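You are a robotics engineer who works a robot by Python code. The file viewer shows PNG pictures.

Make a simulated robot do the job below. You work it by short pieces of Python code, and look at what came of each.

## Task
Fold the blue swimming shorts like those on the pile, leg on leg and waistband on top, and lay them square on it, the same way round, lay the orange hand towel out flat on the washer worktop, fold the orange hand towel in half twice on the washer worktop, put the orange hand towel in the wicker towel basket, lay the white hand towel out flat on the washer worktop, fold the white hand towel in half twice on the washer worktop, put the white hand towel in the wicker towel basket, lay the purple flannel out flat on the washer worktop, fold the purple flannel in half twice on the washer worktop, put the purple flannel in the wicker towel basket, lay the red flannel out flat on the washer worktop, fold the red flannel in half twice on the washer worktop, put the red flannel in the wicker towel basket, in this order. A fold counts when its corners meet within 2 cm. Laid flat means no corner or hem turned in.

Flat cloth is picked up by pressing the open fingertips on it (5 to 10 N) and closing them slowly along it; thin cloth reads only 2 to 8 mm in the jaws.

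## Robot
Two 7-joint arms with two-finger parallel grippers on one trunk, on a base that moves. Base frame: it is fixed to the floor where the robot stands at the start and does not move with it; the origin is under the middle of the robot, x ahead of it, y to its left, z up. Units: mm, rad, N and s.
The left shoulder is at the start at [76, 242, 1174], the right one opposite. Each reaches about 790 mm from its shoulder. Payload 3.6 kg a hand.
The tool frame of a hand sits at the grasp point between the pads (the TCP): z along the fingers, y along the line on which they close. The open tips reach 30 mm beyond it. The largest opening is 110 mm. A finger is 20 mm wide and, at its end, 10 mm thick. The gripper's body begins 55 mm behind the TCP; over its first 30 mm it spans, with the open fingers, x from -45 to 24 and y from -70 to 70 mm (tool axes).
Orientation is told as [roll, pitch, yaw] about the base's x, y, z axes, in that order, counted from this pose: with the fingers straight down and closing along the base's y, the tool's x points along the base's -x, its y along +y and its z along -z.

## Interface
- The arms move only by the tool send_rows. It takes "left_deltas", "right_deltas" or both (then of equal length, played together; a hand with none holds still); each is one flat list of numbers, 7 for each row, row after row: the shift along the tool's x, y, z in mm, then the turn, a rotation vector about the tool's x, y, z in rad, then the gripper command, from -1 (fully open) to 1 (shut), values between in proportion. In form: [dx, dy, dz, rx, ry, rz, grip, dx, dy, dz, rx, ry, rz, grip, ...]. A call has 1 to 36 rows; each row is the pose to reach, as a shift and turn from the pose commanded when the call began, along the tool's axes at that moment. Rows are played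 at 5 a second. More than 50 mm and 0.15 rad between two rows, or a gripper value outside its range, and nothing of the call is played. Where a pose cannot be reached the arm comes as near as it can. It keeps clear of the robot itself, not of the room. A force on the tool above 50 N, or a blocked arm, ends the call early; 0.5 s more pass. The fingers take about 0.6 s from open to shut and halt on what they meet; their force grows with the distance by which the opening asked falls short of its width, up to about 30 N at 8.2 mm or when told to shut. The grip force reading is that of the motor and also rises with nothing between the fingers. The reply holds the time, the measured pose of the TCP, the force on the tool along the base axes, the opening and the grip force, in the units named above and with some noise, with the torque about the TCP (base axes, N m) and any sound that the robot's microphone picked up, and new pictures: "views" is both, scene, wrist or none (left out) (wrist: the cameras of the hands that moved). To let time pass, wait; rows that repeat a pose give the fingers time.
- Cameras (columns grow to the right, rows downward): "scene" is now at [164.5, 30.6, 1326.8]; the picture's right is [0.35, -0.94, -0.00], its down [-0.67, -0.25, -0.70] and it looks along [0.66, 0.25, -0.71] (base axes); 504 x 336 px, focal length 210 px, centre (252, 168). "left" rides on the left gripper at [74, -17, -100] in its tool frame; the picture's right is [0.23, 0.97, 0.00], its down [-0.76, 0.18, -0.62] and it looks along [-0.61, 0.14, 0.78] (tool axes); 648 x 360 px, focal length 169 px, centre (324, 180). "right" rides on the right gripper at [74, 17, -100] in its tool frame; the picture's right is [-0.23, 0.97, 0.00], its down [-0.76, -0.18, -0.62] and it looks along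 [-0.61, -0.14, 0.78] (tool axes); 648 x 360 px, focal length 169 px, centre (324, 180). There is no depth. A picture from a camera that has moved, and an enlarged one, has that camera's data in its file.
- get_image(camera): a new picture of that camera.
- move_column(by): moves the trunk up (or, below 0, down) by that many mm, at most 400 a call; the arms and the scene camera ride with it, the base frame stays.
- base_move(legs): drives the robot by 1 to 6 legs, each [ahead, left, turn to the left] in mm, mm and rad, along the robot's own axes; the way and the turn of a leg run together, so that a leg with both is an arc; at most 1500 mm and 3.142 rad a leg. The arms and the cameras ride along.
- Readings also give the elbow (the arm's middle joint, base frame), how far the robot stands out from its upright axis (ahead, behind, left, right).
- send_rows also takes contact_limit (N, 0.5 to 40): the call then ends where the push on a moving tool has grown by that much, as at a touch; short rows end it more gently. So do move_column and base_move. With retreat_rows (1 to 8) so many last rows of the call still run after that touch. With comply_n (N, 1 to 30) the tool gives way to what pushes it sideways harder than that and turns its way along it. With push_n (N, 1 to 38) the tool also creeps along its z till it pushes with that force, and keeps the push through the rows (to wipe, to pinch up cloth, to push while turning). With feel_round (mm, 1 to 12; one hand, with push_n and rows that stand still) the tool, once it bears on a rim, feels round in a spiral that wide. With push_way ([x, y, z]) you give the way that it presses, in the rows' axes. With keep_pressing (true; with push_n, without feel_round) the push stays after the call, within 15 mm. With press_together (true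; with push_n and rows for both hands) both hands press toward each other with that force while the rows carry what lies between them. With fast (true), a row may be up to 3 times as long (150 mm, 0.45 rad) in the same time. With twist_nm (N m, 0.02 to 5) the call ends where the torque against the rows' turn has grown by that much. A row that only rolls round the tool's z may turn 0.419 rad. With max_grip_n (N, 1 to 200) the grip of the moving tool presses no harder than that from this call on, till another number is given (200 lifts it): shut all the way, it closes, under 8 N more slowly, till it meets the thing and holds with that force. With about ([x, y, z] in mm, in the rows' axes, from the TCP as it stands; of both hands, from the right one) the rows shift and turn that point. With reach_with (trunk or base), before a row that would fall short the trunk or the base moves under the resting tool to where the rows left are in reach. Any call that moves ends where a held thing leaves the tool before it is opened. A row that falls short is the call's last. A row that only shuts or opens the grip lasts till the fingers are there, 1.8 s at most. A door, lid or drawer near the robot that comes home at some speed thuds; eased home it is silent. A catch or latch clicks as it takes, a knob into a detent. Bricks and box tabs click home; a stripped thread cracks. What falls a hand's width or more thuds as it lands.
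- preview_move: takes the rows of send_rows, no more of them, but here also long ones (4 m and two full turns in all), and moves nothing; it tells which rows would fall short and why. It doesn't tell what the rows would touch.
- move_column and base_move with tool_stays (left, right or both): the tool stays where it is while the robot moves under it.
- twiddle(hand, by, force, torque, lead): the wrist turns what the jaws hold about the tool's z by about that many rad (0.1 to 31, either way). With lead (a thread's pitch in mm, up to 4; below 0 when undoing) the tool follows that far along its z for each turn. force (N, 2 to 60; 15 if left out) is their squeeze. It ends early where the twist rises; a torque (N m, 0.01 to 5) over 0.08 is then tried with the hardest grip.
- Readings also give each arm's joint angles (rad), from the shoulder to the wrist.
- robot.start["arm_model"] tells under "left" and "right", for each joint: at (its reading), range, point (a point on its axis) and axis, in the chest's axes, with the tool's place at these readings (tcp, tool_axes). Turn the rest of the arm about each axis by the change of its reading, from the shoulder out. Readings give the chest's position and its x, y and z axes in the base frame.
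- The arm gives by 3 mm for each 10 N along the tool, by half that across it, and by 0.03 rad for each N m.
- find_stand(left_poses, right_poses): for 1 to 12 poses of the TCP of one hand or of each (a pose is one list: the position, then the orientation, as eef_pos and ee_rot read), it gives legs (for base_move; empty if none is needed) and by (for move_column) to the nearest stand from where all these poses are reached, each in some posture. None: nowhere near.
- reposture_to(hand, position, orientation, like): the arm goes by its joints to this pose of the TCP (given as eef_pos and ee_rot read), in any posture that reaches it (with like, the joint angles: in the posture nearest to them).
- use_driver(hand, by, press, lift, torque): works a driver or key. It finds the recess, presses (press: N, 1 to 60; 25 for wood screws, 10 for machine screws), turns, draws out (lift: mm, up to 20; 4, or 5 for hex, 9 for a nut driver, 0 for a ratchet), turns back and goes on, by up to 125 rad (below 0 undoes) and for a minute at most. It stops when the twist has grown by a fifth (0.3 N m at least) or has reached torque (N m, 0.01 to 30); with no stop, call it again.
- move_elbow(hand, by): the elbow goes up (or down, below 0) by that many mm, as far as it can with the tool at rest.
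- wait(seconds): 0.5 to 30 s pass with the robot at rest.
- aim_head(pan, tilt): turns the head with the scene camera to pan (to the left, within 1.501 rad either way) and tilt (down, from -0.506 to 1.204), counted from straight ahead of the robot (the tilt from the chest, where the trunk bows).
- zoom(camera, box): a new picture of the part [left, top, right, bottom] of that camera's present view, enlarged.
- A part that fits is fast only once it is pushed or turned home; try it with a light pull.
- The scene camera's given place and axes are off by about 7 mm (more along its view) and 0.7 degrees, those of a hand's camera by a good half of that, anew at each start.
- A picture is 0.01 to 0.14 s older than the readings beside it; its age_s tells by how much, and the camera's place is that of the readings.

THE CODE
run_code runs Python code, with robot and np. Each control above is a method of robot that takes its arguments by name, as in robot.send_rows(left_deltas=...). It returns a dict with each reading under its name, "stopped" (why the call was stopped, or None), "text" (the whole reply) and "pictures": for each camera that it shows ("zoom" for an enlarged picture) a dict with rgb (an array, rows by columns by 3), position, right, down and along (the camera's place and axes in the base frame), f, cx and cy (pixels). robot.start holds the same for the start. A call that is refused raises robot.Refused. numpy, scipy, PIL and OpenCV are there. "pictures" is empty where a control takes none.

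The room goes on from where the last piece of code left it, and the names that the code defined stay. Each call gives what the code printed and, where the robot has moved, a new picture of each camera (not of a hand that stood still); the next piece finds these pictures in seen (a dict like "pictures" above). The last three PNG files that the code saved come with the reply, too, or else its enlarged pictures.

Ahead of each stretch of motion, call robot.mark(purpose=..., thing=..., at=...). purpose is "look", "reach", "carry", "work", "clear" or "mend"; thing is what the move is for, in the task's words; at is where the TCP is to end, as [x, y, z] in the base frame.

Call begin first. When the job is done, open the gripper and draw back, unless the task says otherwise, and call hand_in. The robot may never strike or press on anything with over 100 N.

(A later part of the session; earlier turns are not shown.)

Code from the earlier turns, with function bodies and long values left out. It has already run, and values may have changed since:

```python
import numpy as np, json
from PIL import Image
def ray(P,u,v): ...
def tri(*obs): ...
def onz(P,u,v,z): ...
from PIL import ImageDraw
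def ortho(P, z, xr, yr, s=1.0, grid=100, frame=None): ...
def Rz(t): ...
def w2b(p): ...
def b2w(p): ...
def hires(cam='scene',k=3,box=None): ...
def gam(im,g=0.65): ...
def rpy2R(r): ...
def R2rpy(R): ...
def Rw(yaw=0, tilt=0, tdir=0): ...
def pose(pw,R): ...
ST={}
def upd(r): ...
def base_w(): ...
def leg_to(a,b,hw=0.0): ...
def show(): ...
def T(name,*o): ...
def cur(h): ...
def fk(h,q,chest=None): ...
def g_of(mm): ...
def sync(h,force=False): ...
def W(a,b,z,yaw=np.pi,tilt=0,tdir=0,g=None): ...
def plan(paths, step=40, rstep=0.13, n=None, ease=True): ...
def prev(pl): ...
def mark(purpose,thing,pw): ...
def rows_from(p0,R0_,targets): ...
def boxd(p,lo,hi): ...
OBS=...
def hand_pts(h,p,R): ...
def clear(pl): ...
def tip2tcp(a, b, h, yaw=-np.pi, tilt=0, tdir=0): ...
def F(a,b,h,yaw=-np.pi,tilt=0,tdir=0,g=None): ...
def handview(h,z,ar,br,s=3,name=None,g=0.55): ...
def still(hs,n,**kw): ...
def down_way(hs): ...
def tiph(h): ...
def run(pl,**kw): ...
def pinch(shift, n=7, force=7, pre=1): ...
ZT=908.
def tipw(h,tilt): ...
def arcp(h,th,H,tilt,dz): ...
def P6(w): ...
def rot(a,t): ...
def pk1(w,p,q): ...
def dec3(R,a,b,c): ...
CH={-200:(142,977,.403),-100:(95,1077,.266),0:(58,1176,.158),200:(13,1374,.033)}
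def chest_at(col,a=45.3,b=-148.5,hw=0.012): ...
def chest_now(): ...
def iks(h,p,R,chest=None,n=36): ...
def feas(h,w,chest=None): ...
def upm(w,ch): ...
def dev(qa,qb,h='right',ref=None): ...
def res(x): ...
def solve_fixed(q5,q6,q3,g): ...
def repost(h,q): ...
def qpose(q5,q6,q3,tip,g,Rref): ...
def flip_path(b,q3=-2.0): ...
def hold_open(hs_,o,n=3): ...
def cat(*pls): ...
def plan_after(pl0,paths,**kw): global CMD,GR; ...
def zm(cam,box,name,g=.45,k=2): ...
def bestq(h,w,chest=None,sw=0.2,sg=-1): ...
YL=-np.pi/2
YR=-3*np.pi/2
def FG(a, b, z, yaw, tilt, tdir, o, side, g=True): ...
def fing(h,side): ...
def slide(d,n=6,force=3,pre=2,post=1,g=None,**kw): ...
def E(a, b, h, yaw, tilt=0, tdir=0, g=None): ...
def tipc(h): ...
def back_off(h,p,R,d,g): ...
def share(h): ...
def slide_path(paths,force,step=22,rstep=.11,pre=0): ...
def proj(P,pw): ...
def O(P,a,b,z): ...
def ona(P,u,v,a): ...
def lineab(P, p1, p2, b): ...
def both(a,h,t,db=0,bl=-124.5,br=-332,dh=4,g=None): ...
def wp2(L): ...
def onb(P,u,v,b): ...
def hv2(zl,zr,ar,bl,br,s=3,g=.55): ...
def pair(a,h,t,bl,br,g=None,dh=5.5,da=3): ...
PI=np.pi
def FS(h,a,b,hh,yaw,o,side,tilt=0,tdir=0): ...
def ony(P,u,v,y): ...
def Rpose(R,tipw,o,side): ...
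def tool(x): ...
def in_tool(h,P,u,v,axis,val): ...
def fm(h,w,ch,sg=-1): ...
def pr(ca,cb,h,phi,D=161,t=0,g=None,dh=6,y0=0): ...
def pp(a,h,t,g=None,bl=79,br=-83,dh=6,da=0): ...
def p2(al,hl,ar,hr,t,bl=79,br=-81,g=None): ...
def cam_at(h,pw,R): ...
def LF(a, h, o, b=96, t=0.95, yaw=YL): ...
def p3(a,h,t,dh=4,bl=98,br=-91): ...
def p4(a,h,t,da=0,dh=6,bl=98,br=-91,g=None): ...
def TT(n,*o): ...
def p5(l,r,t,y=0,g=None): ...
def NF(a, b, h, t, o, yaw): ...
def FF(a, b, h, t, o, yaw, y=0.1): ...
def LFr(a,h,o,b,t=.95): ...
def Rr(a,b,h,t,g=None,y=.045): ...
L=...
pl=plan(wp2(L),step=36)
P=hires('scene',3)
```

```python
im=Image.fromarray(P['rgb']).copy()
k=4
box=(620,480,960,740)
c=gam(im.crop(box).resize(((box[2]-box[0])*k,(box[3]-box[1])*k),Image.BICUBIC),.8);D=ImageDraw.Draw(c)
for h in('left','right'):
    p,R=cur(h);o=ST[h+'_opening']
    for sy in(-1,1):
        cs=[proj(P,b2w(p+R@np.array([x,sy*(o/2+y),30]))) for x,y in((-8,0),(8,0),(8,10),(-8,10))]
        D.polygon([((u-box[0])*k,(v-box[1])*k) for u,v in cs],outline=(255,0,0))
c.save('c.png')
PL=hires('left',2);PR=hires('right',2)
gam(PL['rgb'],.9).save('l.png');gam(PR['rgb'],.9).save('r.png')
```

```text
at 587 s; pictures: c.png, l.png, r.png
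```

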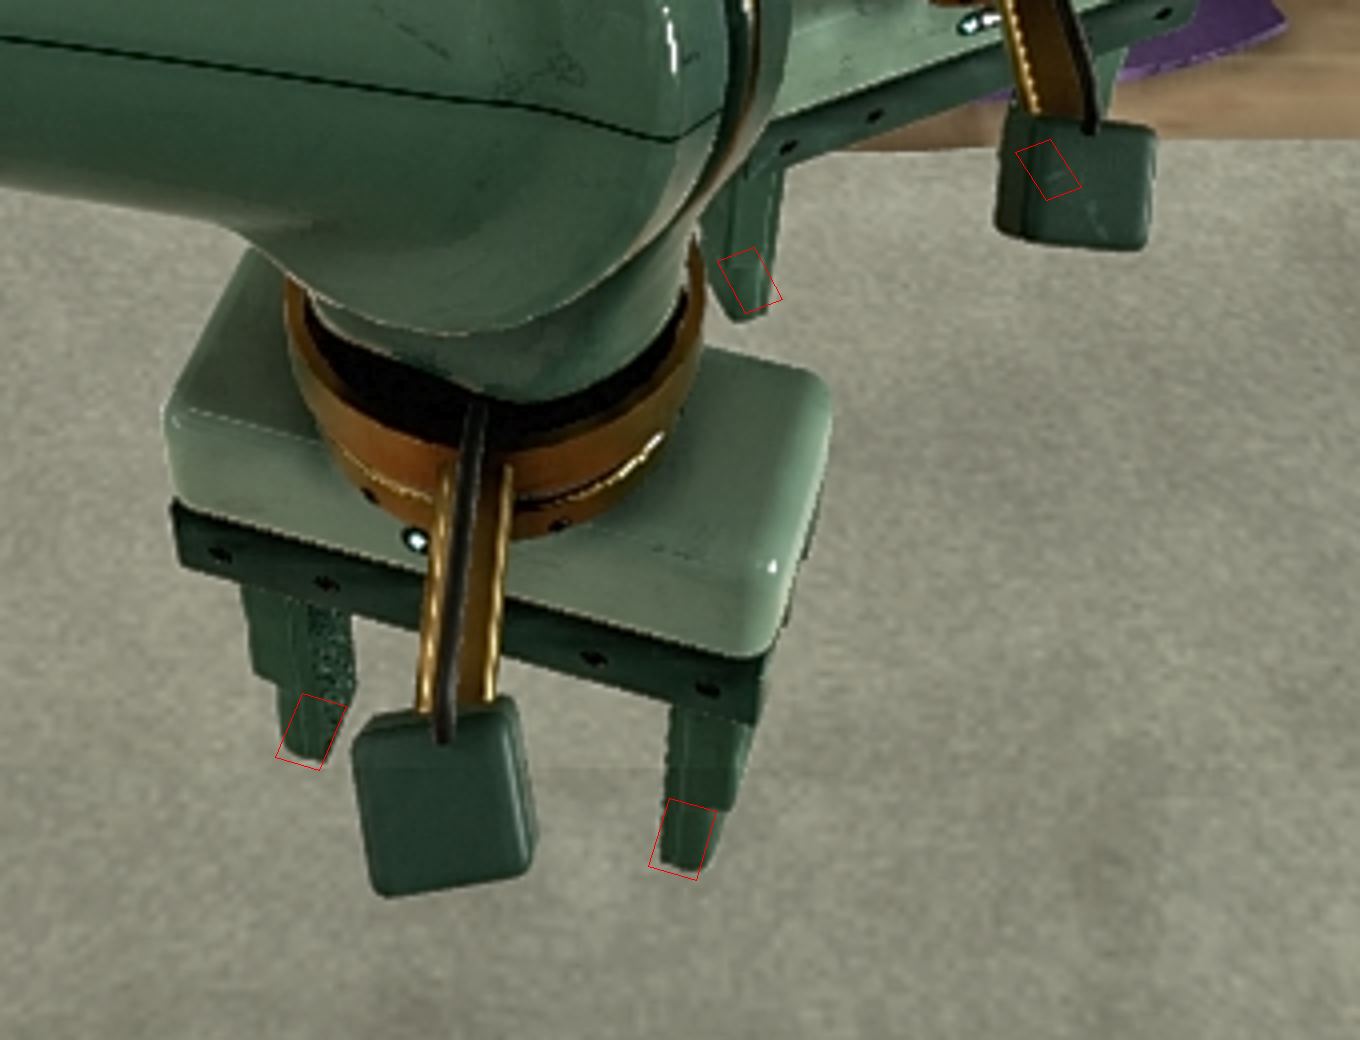

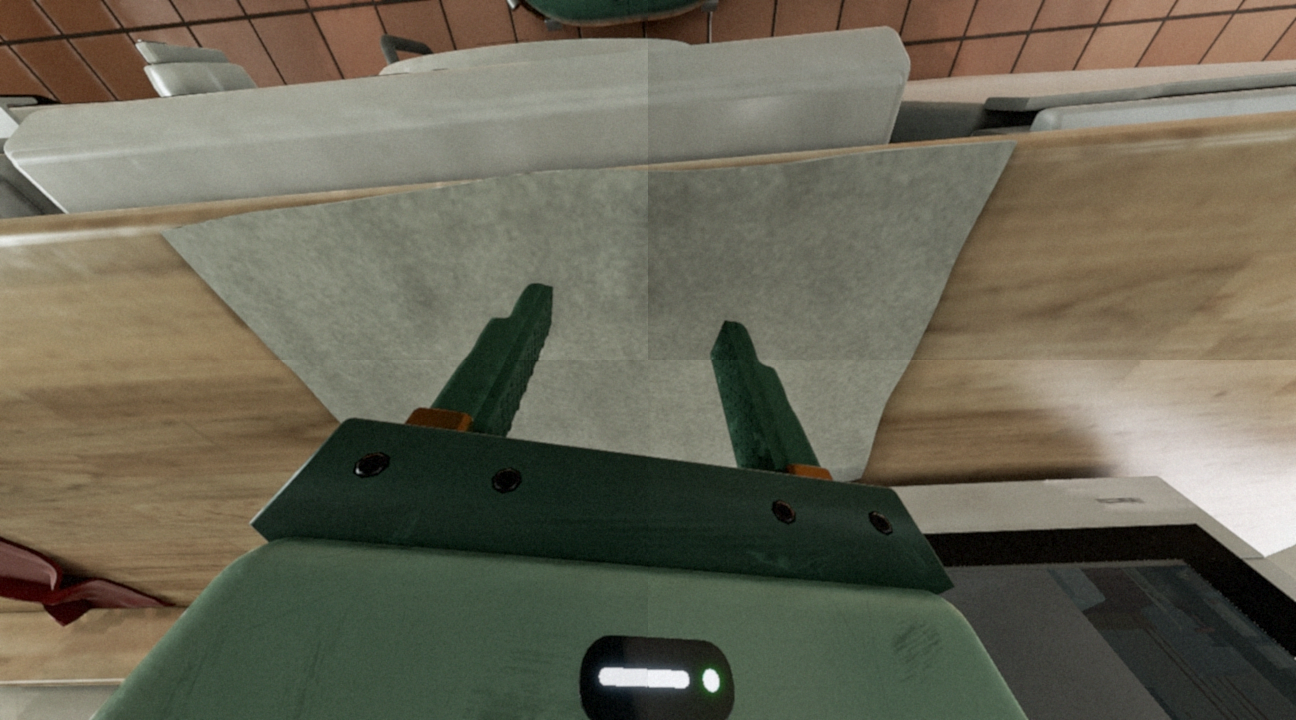

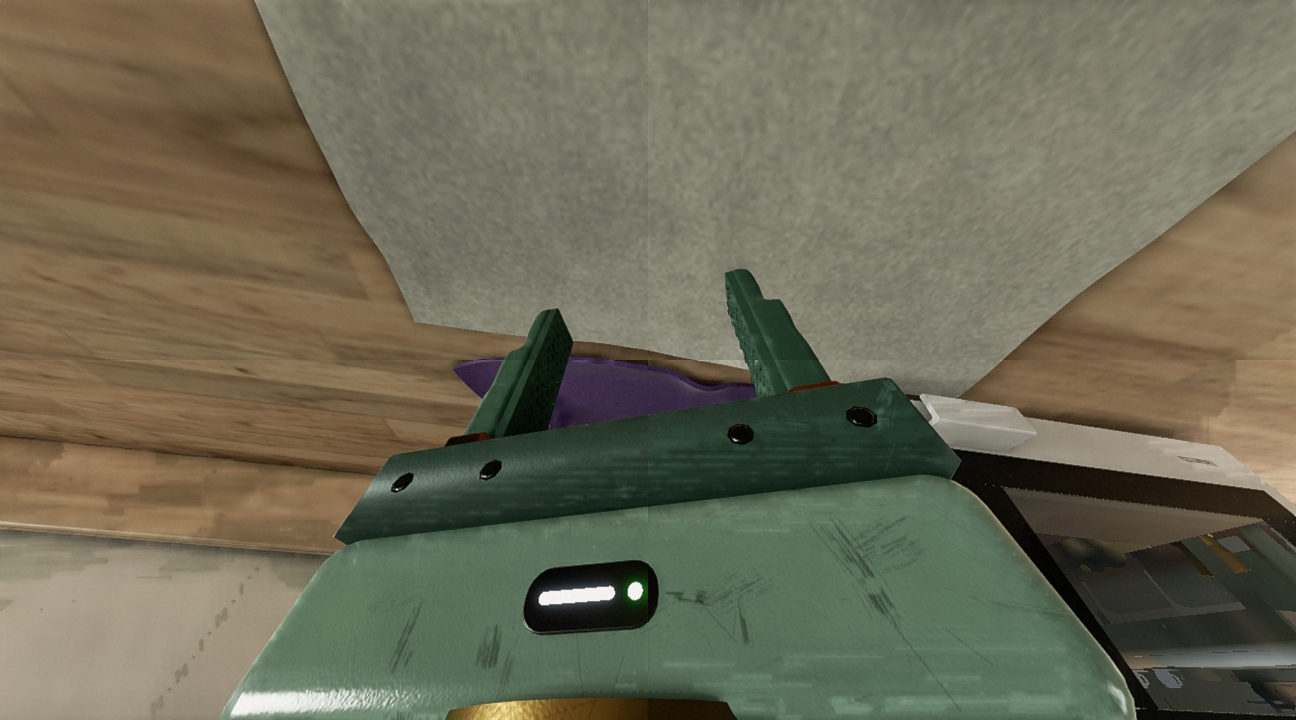

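```python
print('NL',b2w(onz(PL,1016,142,ZT+3+7)),'NR',b2w(onz(PL,162,234,ZT+3+7)),'FL',b2w(onz(PL,862,478,ZT+10)))
print('FR',b2w(onz(PR,415,321,ZT+11)),'FL',b2w(onz(PR,966,396,ZT+11)))
PI=np.pi
pl=plan({'left':[E(424,356,40,-.08,0,0,72),E(420,346,9,.02,0,0,72)],'right':[E(635,330,50,-2*PI+.12,.2,0,72),E(655,351,15,-2*PI+.02,.2,0,72)]},step=30)
prev(pl);clear(pl)
```

```text
NL [388.07255678 560.32517405 918.        ] NR [400.10879254 108.03626303 918.        ] FL [676.018588   578.49556496 918.        ]
FR [680.45578527 121.05062698 919.        ] FL [674.39879932 577.01357824 919.        ]
6 rows: every row is in reach
clearances {('right', 'microwave'): 27, 'hands': 25}
at 587 s; pictures: scene
```

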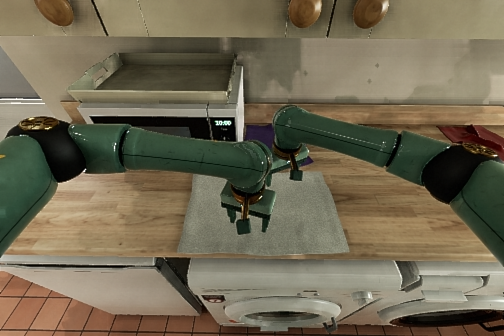

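```python
mark('reach','white hand towel',[416,345,ZT+35])
pl=plan({'left':[E(421,355,40,-.08,0,0,72),E(416,345,6,.02,0,0,72)],'right':[E(634,332,50,-2*PI+.12,.2,0,72),E(654,353,12,-2*PI+.02,.2,0,72)]},step=30)
if prev(pl) and clear(pl):
    run(pl);show();print(tipc('left'),tipc('right'))
    r=pinch({'left':(0,0),'right':(0,0)},n=8,force=7,pre=3);show();print(tipc('left'),tipc('right'))
P=hires('scene',3)
gam(ortho(P,ZT+3,(330,760),(40,660),2,grid=50,frame=w2b),.9).save('o.png')
PL=hires('left',2);PR=hires('right',2)
gam(PL['rgb'],.9).save('l.png');gam(PR['rgb'],.9).save('r.png')
```

```text
6 rows: every row is in reach
clearances {('right', 'microwave'): 28, 'hands': 25}
t 588.7 stopped None base [4.20910e+01 3.68466e+02 8.00000e-03] chest [  66.  367. 1307.] pitch 0.062 travel [-420.0, 343.0]
left [415.6 344.9 944.1] z [ 0. -0. -1.] y [-0.02  1.   -0.  ] F [ 0.4 -0.2  0.5] open 71.7 gf 0.0 elb [ 386.  618. 1225.] q [1.398, 0.113, -1.859, 1.616, 1.754, -1.517, 2.033]
right [648.7 353.8 949.6] z [ 0.19 -0.   -0.98] y [-0.02  1.   -0.01] F [ 0.5 -0.3  1.4] open 70.0 gf 0.0 elb [ 373.  206. 1208.] q [1.293, -0.162, -1.456, 0.473, 1.539, -1.419, 1.082]
[415.6 344.9   6.1] [654.5 353.7  12.2]
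t 597.5 stopped None base [4.20910e+01 3.68466e+02 8.00000e-03] chest [  65.  367. 1307.] pitch 0.061 travel [-420.0, 343.0]
left [415.4 344.4 942. ] z [ 0.  0. -1.] y [-0.02  1.    0.  ] F [-0.   0.2  7.6] open 8.1 gf 13.7 elb [ 386.  617. 1223.] q [1.393, 0.112, -1.859, 1.607, 1.751, -1.513, 2.025]
right [648.3 353.3 948.5] z [ 0.2   0.   -0.98] y [-0.02  1.   -0.  ] F [ 0.2 -0.1  6.5] open 9.7 gf 27.2 elb [ 373.  203. 1206.] q [1.286, -0.155, -1.449, 0.483, 1.525, -1.41, 1.079]
[415.4 344.4   4. ] [654.4 353.3  11.1]
at 598 s; pictures: scene, right, left, o.png, l.png, r.png
```

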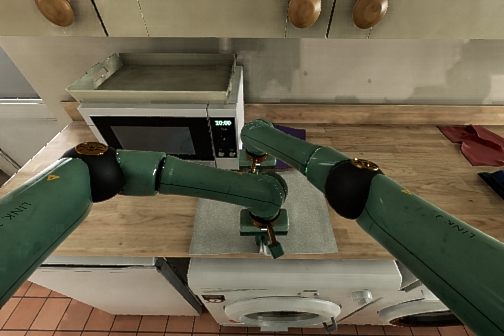

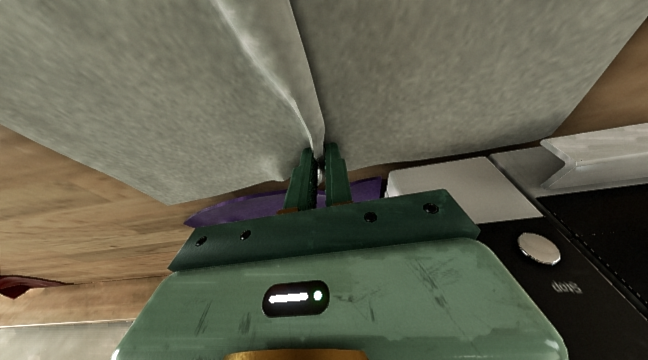

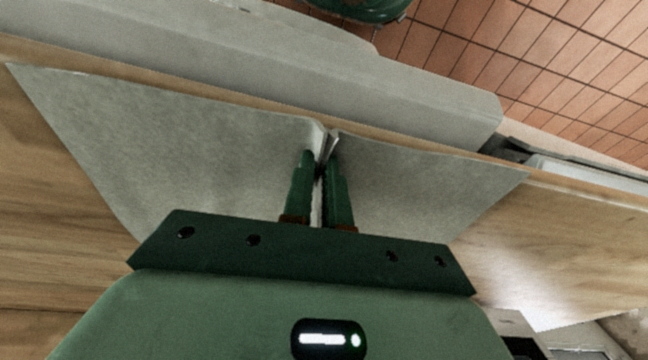

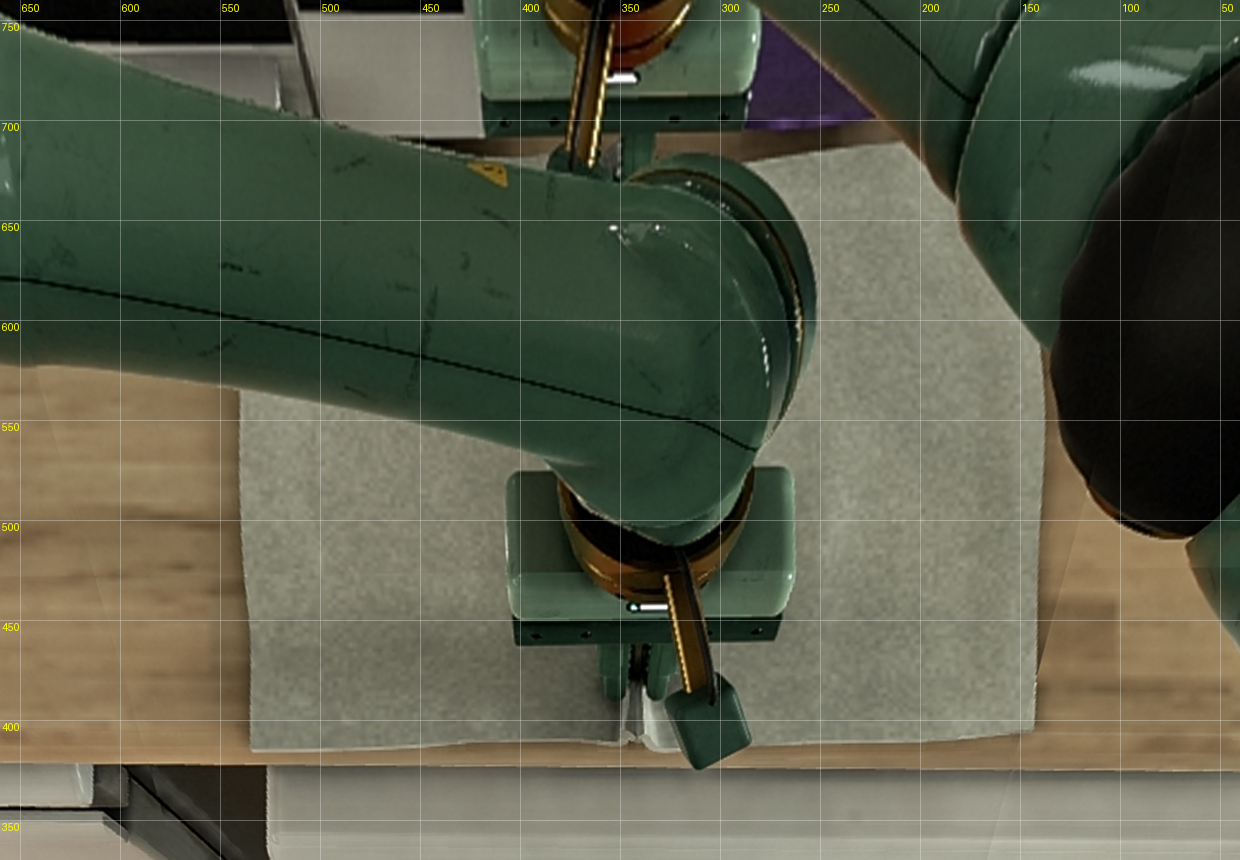

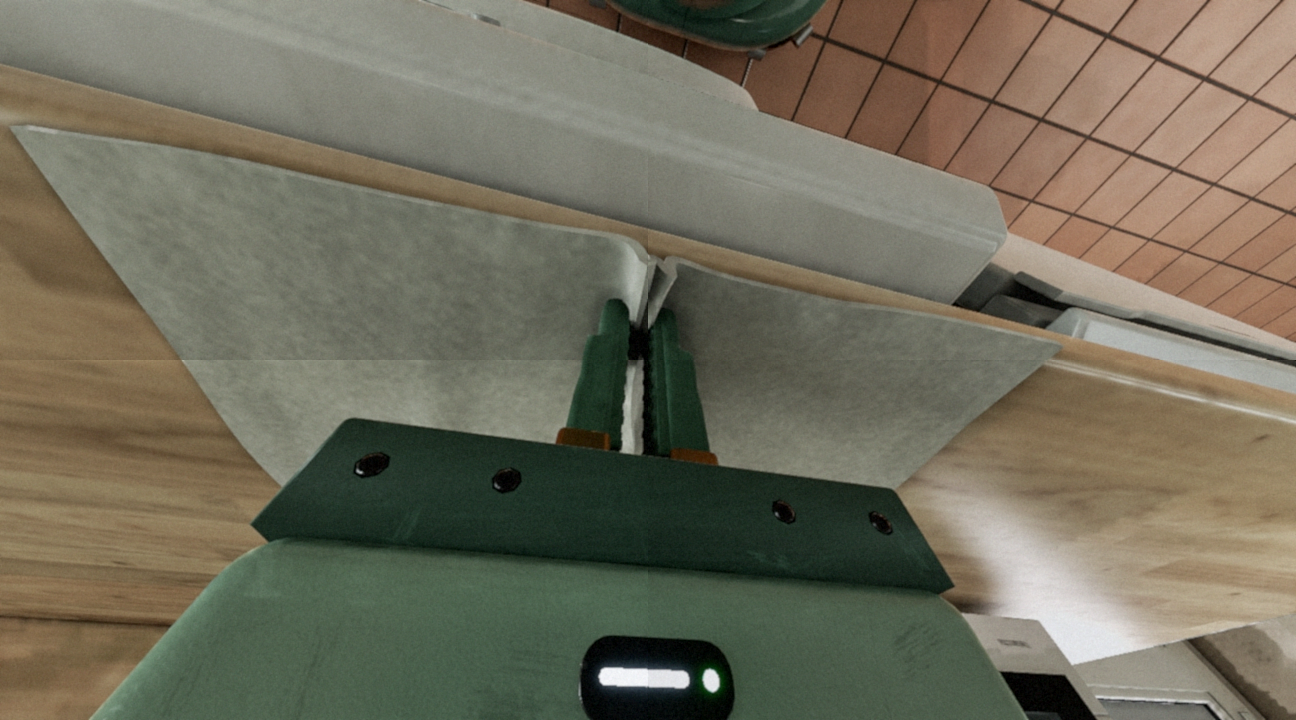

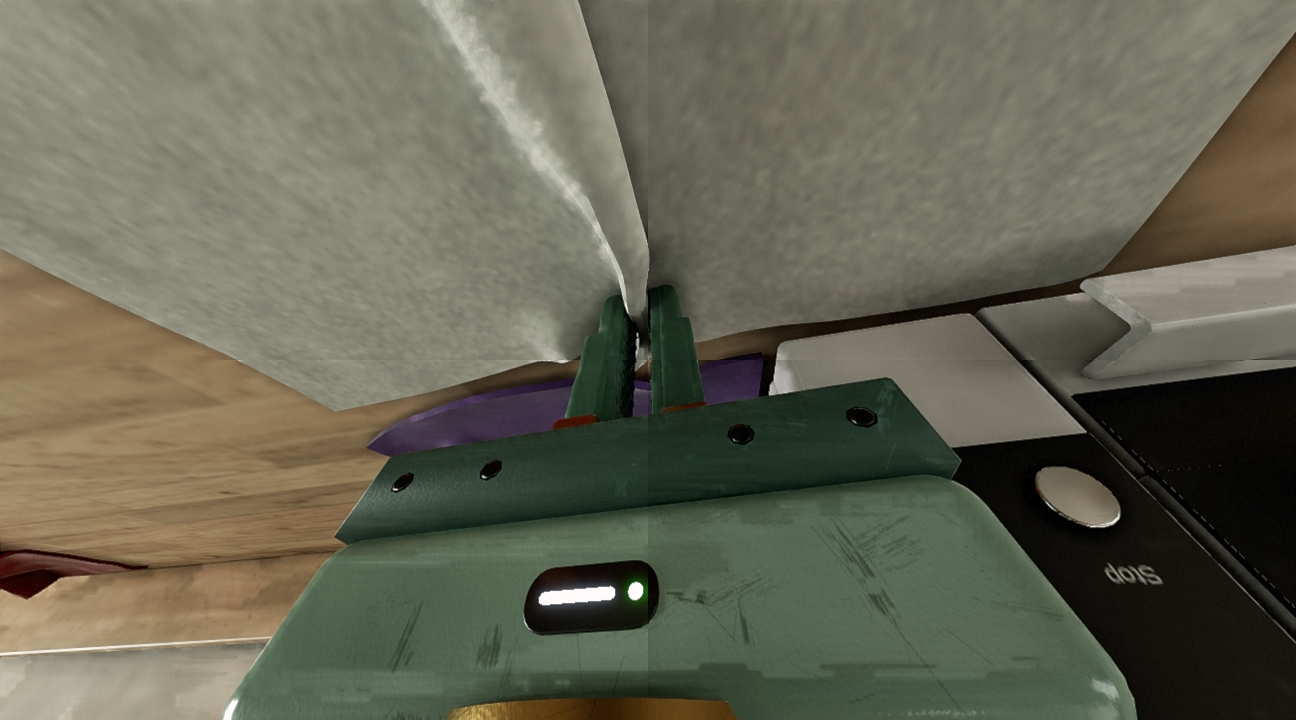

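```python
print('NL',b2w(onz(PL,1061,346,ZT+10)),'NR',b2w(onz(PL,11,126,ZT+10)),'finger',in_tool('left',PL,638,303,2,30)[1])
for z in (8,11):
    print('FR',b2w(onz(PR,336,410,ZT+z)),'FL',b2w(onz(PR,1103,270,ZT+z)),'finger',in_tool('right',PR,637,292,2,30)[1])
zm('left',[270,110,378,170],'l.png',.9,2);zm('right',[270,130,378,190],'r.png',.9,2)
def q(an,b,h,tf=.2,D=241.5,g=None,db=6,dh=7,y=.02,tn=0): return E(an,b,h,y,tn,0,g),E(an+D,b+db,h+dh,-2*PI+y,tf,0,g)
L=[q(414,346,40,.22,240,db=8),q(400,375,130,.27,241.5,db=5),q(381,425,215,.3,242,db=0,y=0)]
pl=plan(wp2(L),step=25)
prev(pl);clear(pl)
```

```text
NL [384.47241098 527.91022456 918.        ] NR [397.72088952 141.07832591 918.        ] finger [413.2 338.6   4. ]
FR [691.00137246 154.21447161 916.        ] FL [682.69000329 548.40333643 916.        ] finger [646.  350.    9.4]
FR [687.58875373 159.69206537 919.        ] FL [679.41685101 543.66767658 919.        ] finger [646.  350.    9.4]
11 rows: every row is in reach
clearances {('right', 'microwave'): 28, ('right', 'cupboard'): 53, 'hands': 47}
at 598 s; pictures: scene, l.png, r.png
```

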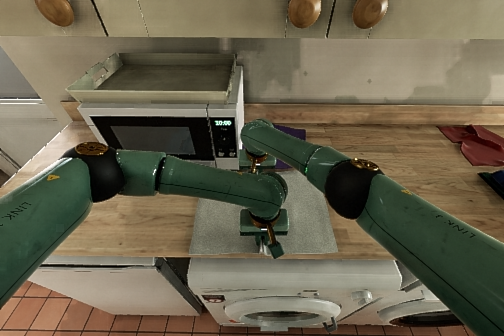

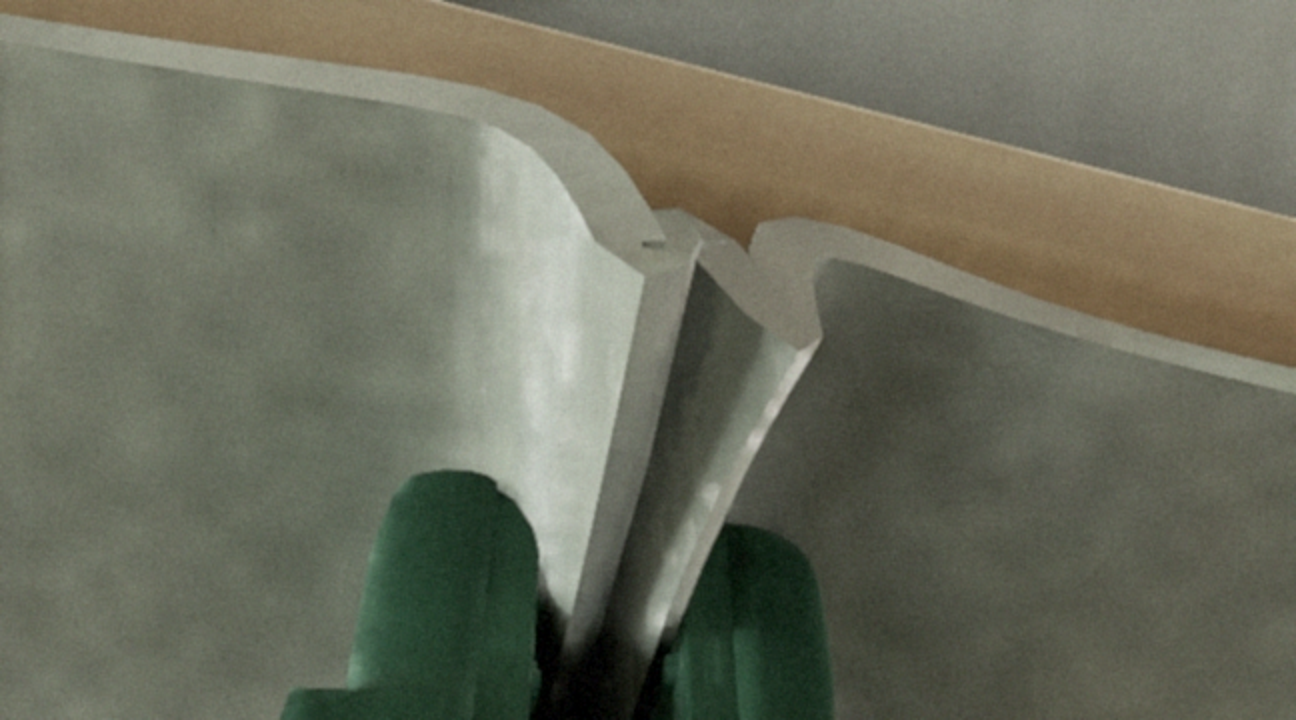

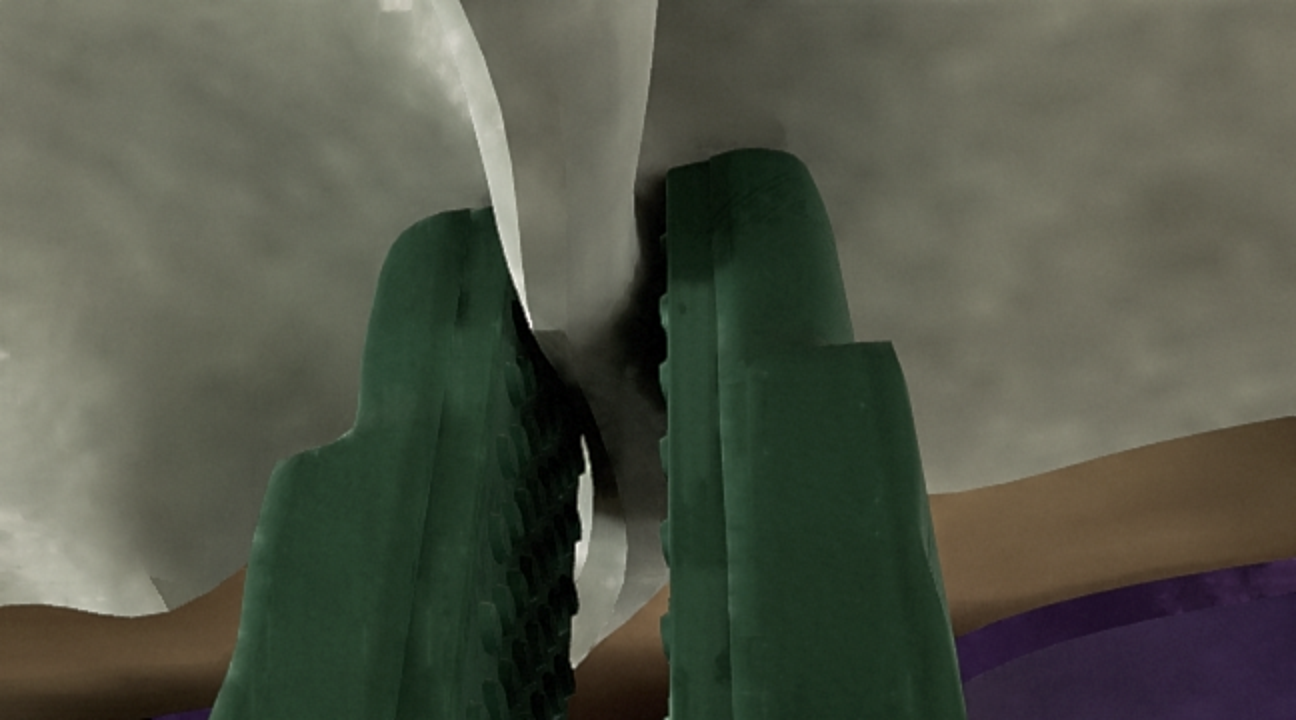

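```python
mark('work','white hand towel',[381,425,ZT+245])
run(pl);show();print(tipc('left'),tipc('right'))
P=hires('scene',3);gam(P['rgb'][300:900,450:1150],.9).resize((1400,1200),Image.BICUBIC).save('s.png')
PL=hires('left',2);PR=hires('right',2)
gam(PL['rgb'],.9).save('l.png');gam(PR['rgb'],.9).save('r.png')
```

```text
t 600.3 stopped None base [4.20910e+01 3.68466e+02 8.00000e-03] chest [  65.  367. 1308.] pitch 0.061 travel [-420.0, 343.0]
left [ 381.3  424.9 1149.8] z [ 0.  0. -1.] y [-0.  1.  0.] F [ 1.8 -0.3 -0.3] open 8.0 gf 13.0 elb [ 371.  711. 1378.] q [1.888, 0.422, -1.716, 2.096, 2.274, -1.709, 2.161]
right [ 614.9  424.1 1156.4] z [ 0.29 -0.   -0.96] y [ 0.  1. -0.] F [-1.2  0.2  0. ] open 9.1 gf 25.8 elb [ 393.  190. 1303.] q [1.602, -0.11, -1.386, 0.955, 1.785, -1.894, 1.648]
[381.4 425.  211.8] [623.7 424.1 219.7]
at 602 s; pictures: scene, right, left, s.png, l.png, r.png
```

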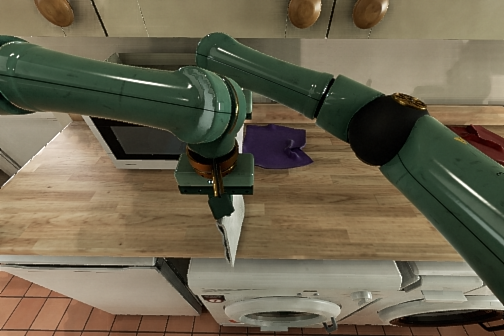

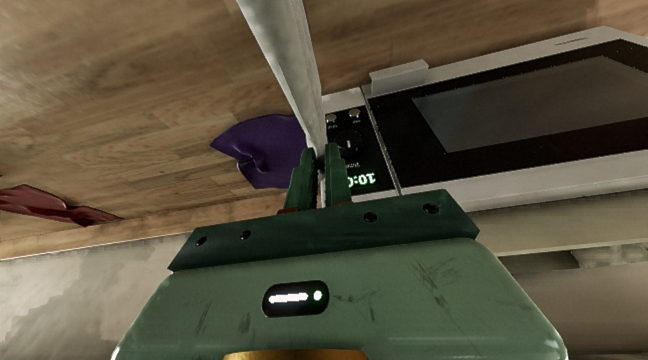

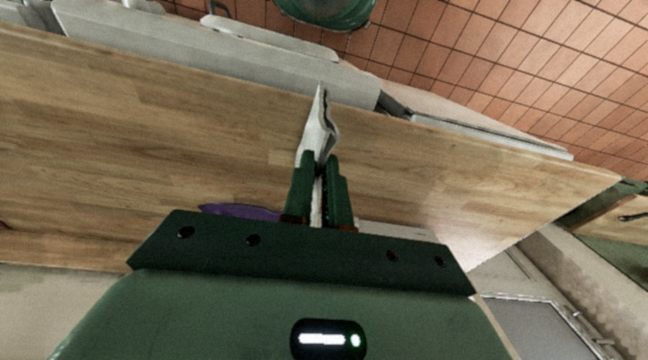

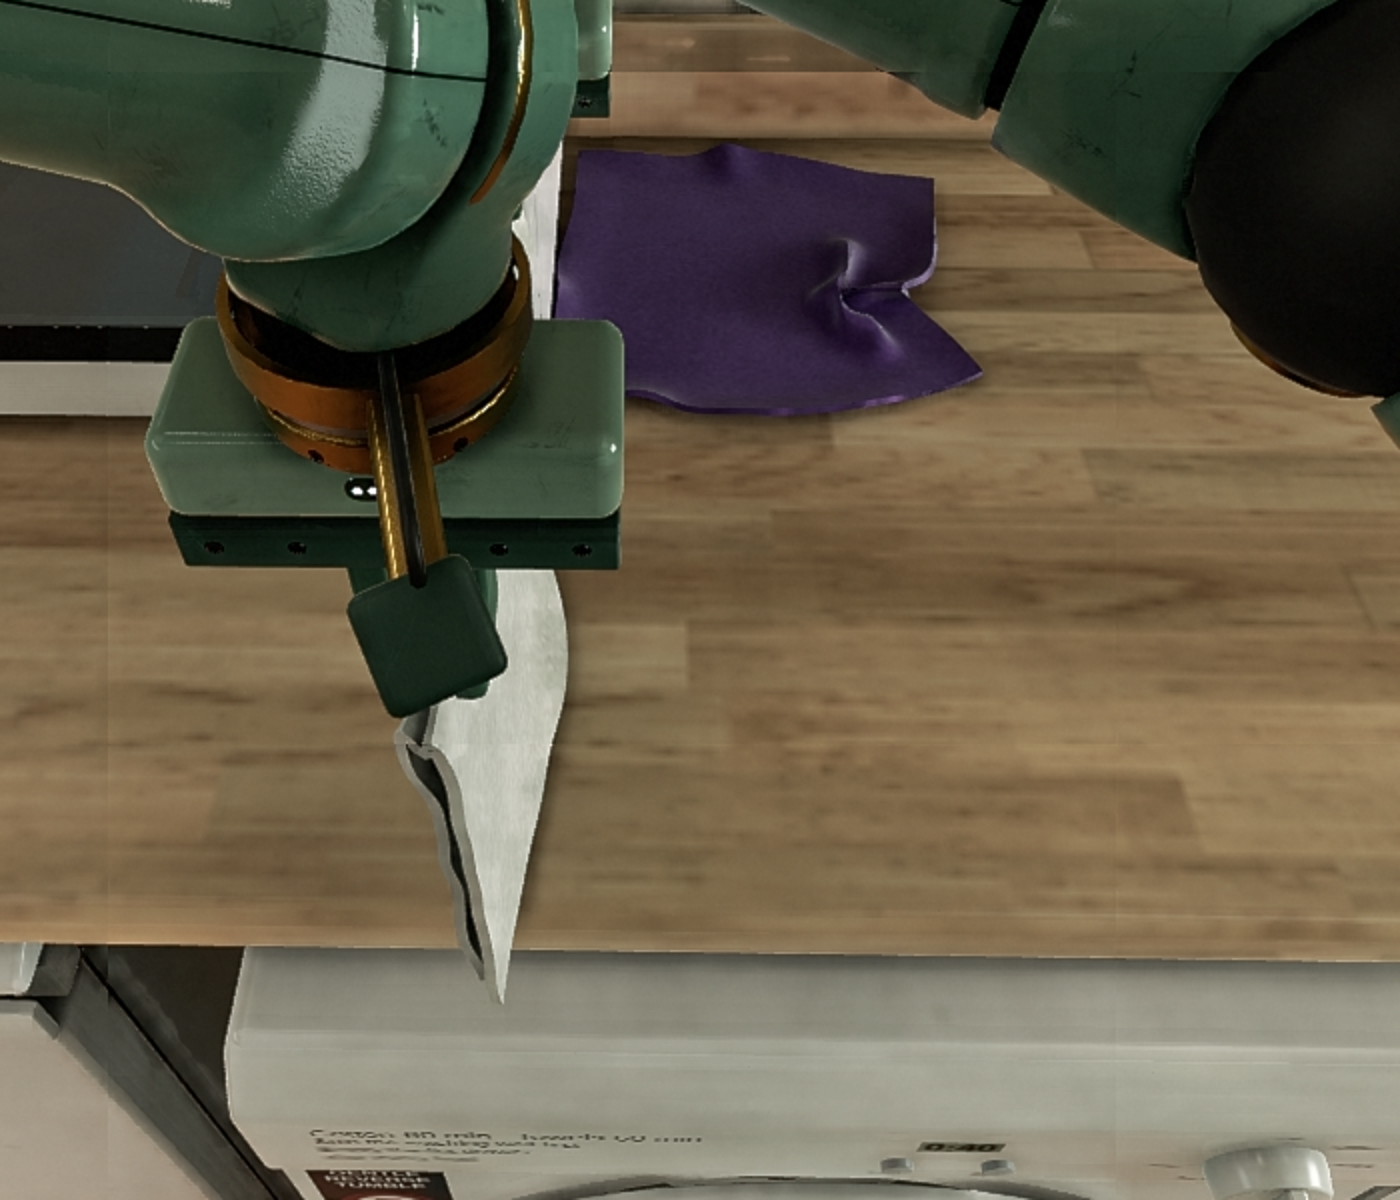

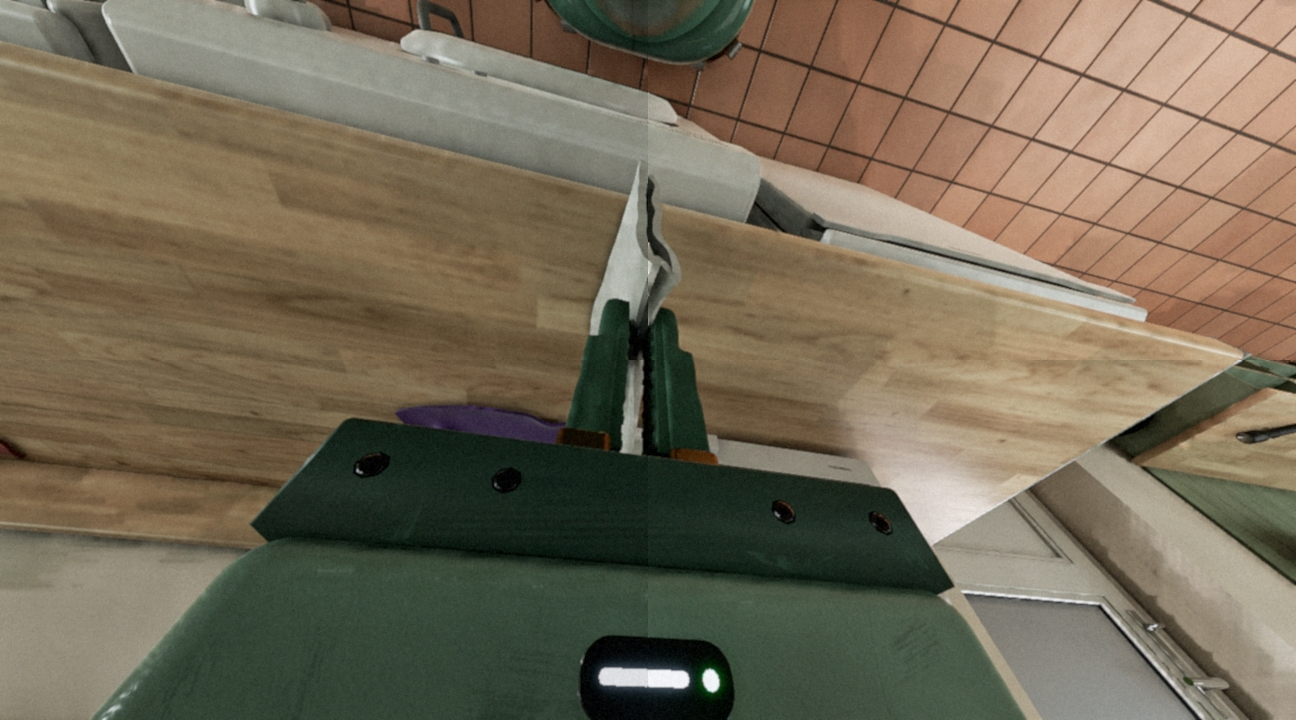

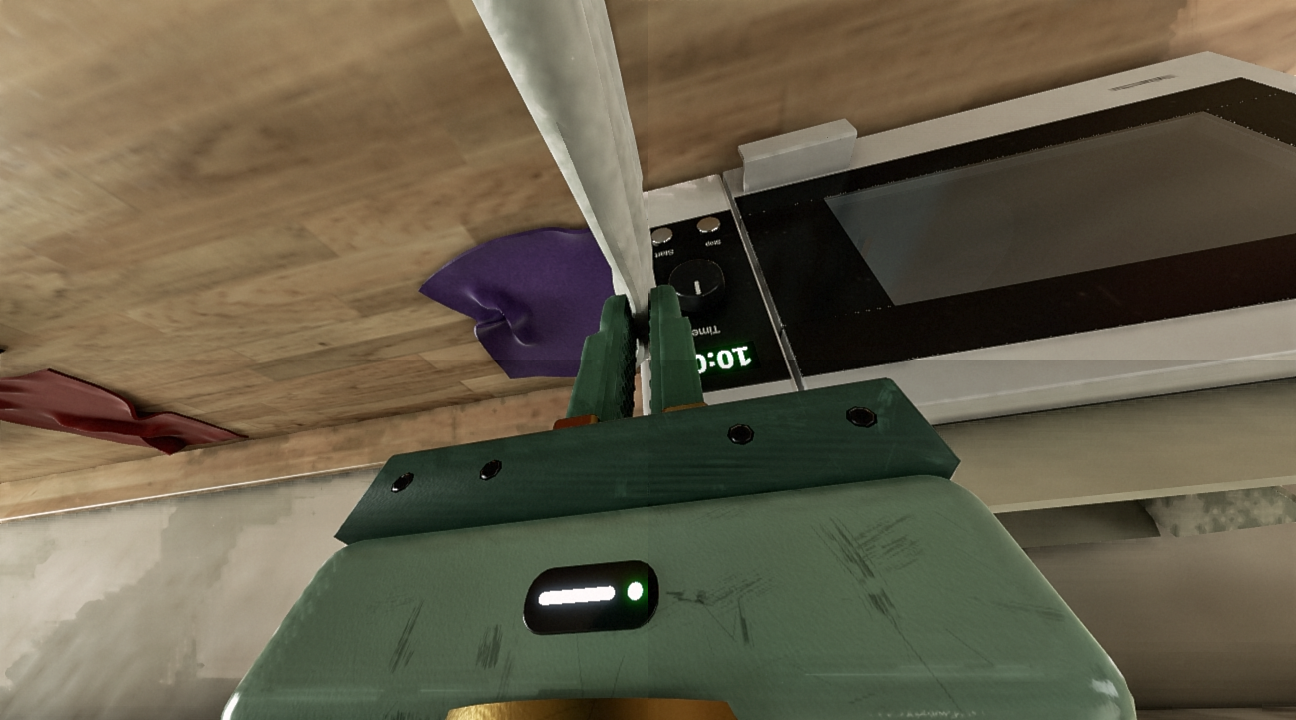

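```python
TT('R',(P,450+502/2,300+1003/2),(PL,640,162));TT('L',(P,450+484/2,300+978/2),(PL,651,176))
zm('left',[290,70,360,150],'l.png',.9,2)
def q(an,b,h,tf=.2,D=242,g=None,db=0,dh=7,y=0,tn=0): return E(an,b,h,y,tn,0,g),E(an+D,b+db,h+dh,-2*PI+y,tf,0,g)
for bf in (215,190,160):
    L=[q(381,395,196,.3),q(381,350,168,.28),q(381,(350+bf)/2-3,95,.24),q(381,bf,16,.2)]
    pl=plan(wp2(L),step=25);prev(pl);clear(pl)
```

```text
R [358.1 413.6  -3.7] [2. 2.]
L [367.3 423.8  -3. ] [0. 0.]
14 rows: every row is in reach
clearances {('right', 'microwave'): 44, ('right', 'knobs'): 50, 'hands': 47}
14 rows: every row is in reach
clearances {('right', 'microwave'): 44, ('right', 'knobs'): 49, 'hands': 47}
15 rows: left hand would fall short: row 14, 15 (row 14: joint 2 at its end (1 is at the shoulder); short by 11.0 mm and 0.0 rad; no clear posture reaches the last pose from here; it does with the base -71.0 mm ahead and -71.0 to the left; it does with the tool turned by [-0.244, -0.07, 0.0] rad about the base axes; with reach_with the robot looks for a place from which the rows are in reach)
clearances {('right', 'microwave'): 44, ('right', 'knobs'): 49, 'hands': 47}
at 602 s; pictures: scene, l.png
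```

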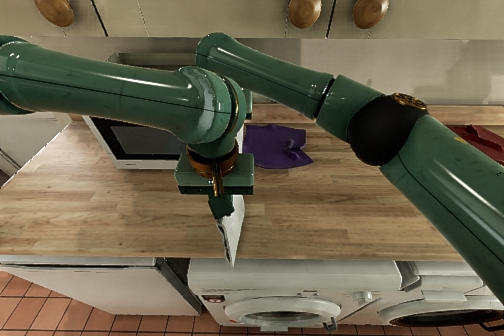

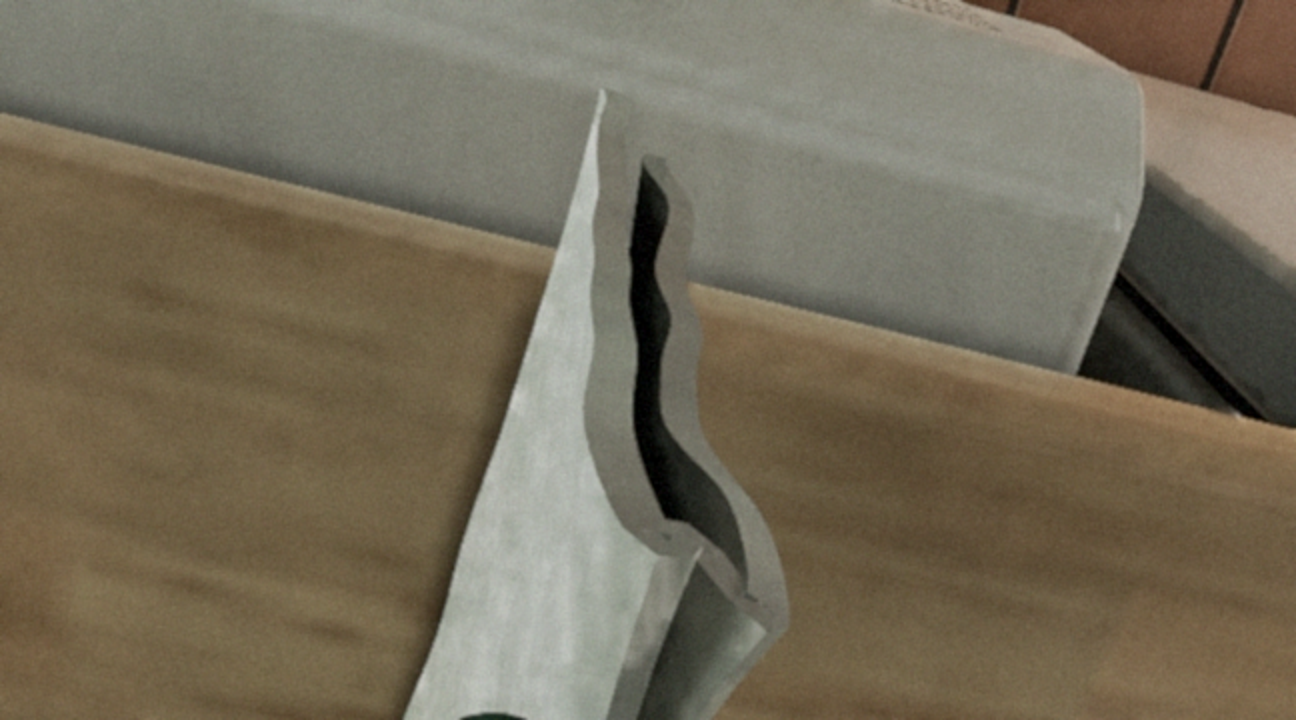

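```python
L=[q(380,395,196,.3),q(379,350,168,.28),q(378,270,95,.24),q(378,215,32,.2),q(378,196,15,.2)]
pl=plan(wp2(L),step=22)
mark('work','white hand towel',[378,196,ZT+45])
if prev(pl) and clear(pl):
    run(pl);show();print(tipc('left'),tipc('right'))
P=hires('scene',3)
gam(ortho(P,ZT+6,(300,700),(120,520),3,grid=50,frame=w2b),.9).save('o.png')
PL=hires('left',2);PR=hires('right',2)
gam(PL['rgb'],.9).save('l.png');gam(PR['rgb'],.9).save('r.png')
```

```text
16 rows: every row is in reach
clearances {('right', 'microwave'): 44, ('right', 'knobs'): 51, 'hands': 47}
t 605.9 stopped None base [4.20910e+01 3.68466e+02 8.00000e-03] chest [  66.  367. 1306.] pitch 0.062 travel [-420.0, 343.0]
left [377.7 196.4 953.9] z [ 0.01  0.   -1.  ] y [-0.  1.  0.] F [2.5 0.3 0.4] open 8.0 gf 13.0 elb [ 355.  472. 1228.] q [1.386, -0.368, -1.876, 1.182, 1.878, -1.534, 2.049]
right [613.6 195.5 957.3] z [ 0.19  0.   -0.98] y [0. 1. 0.] F [-1.8  0.3  1.6] open 9.2 gf 25.7 elb [ 355.   14. 1191.] q [1.211, 0.463, -1.389, 1.253, 1.534, -1.555, 1.271]
[377.9 196.5  15.9] [619.4 195.5  19.9]
at 606 s; pictures: scene, right, left, o.png, l.png, r.png
```

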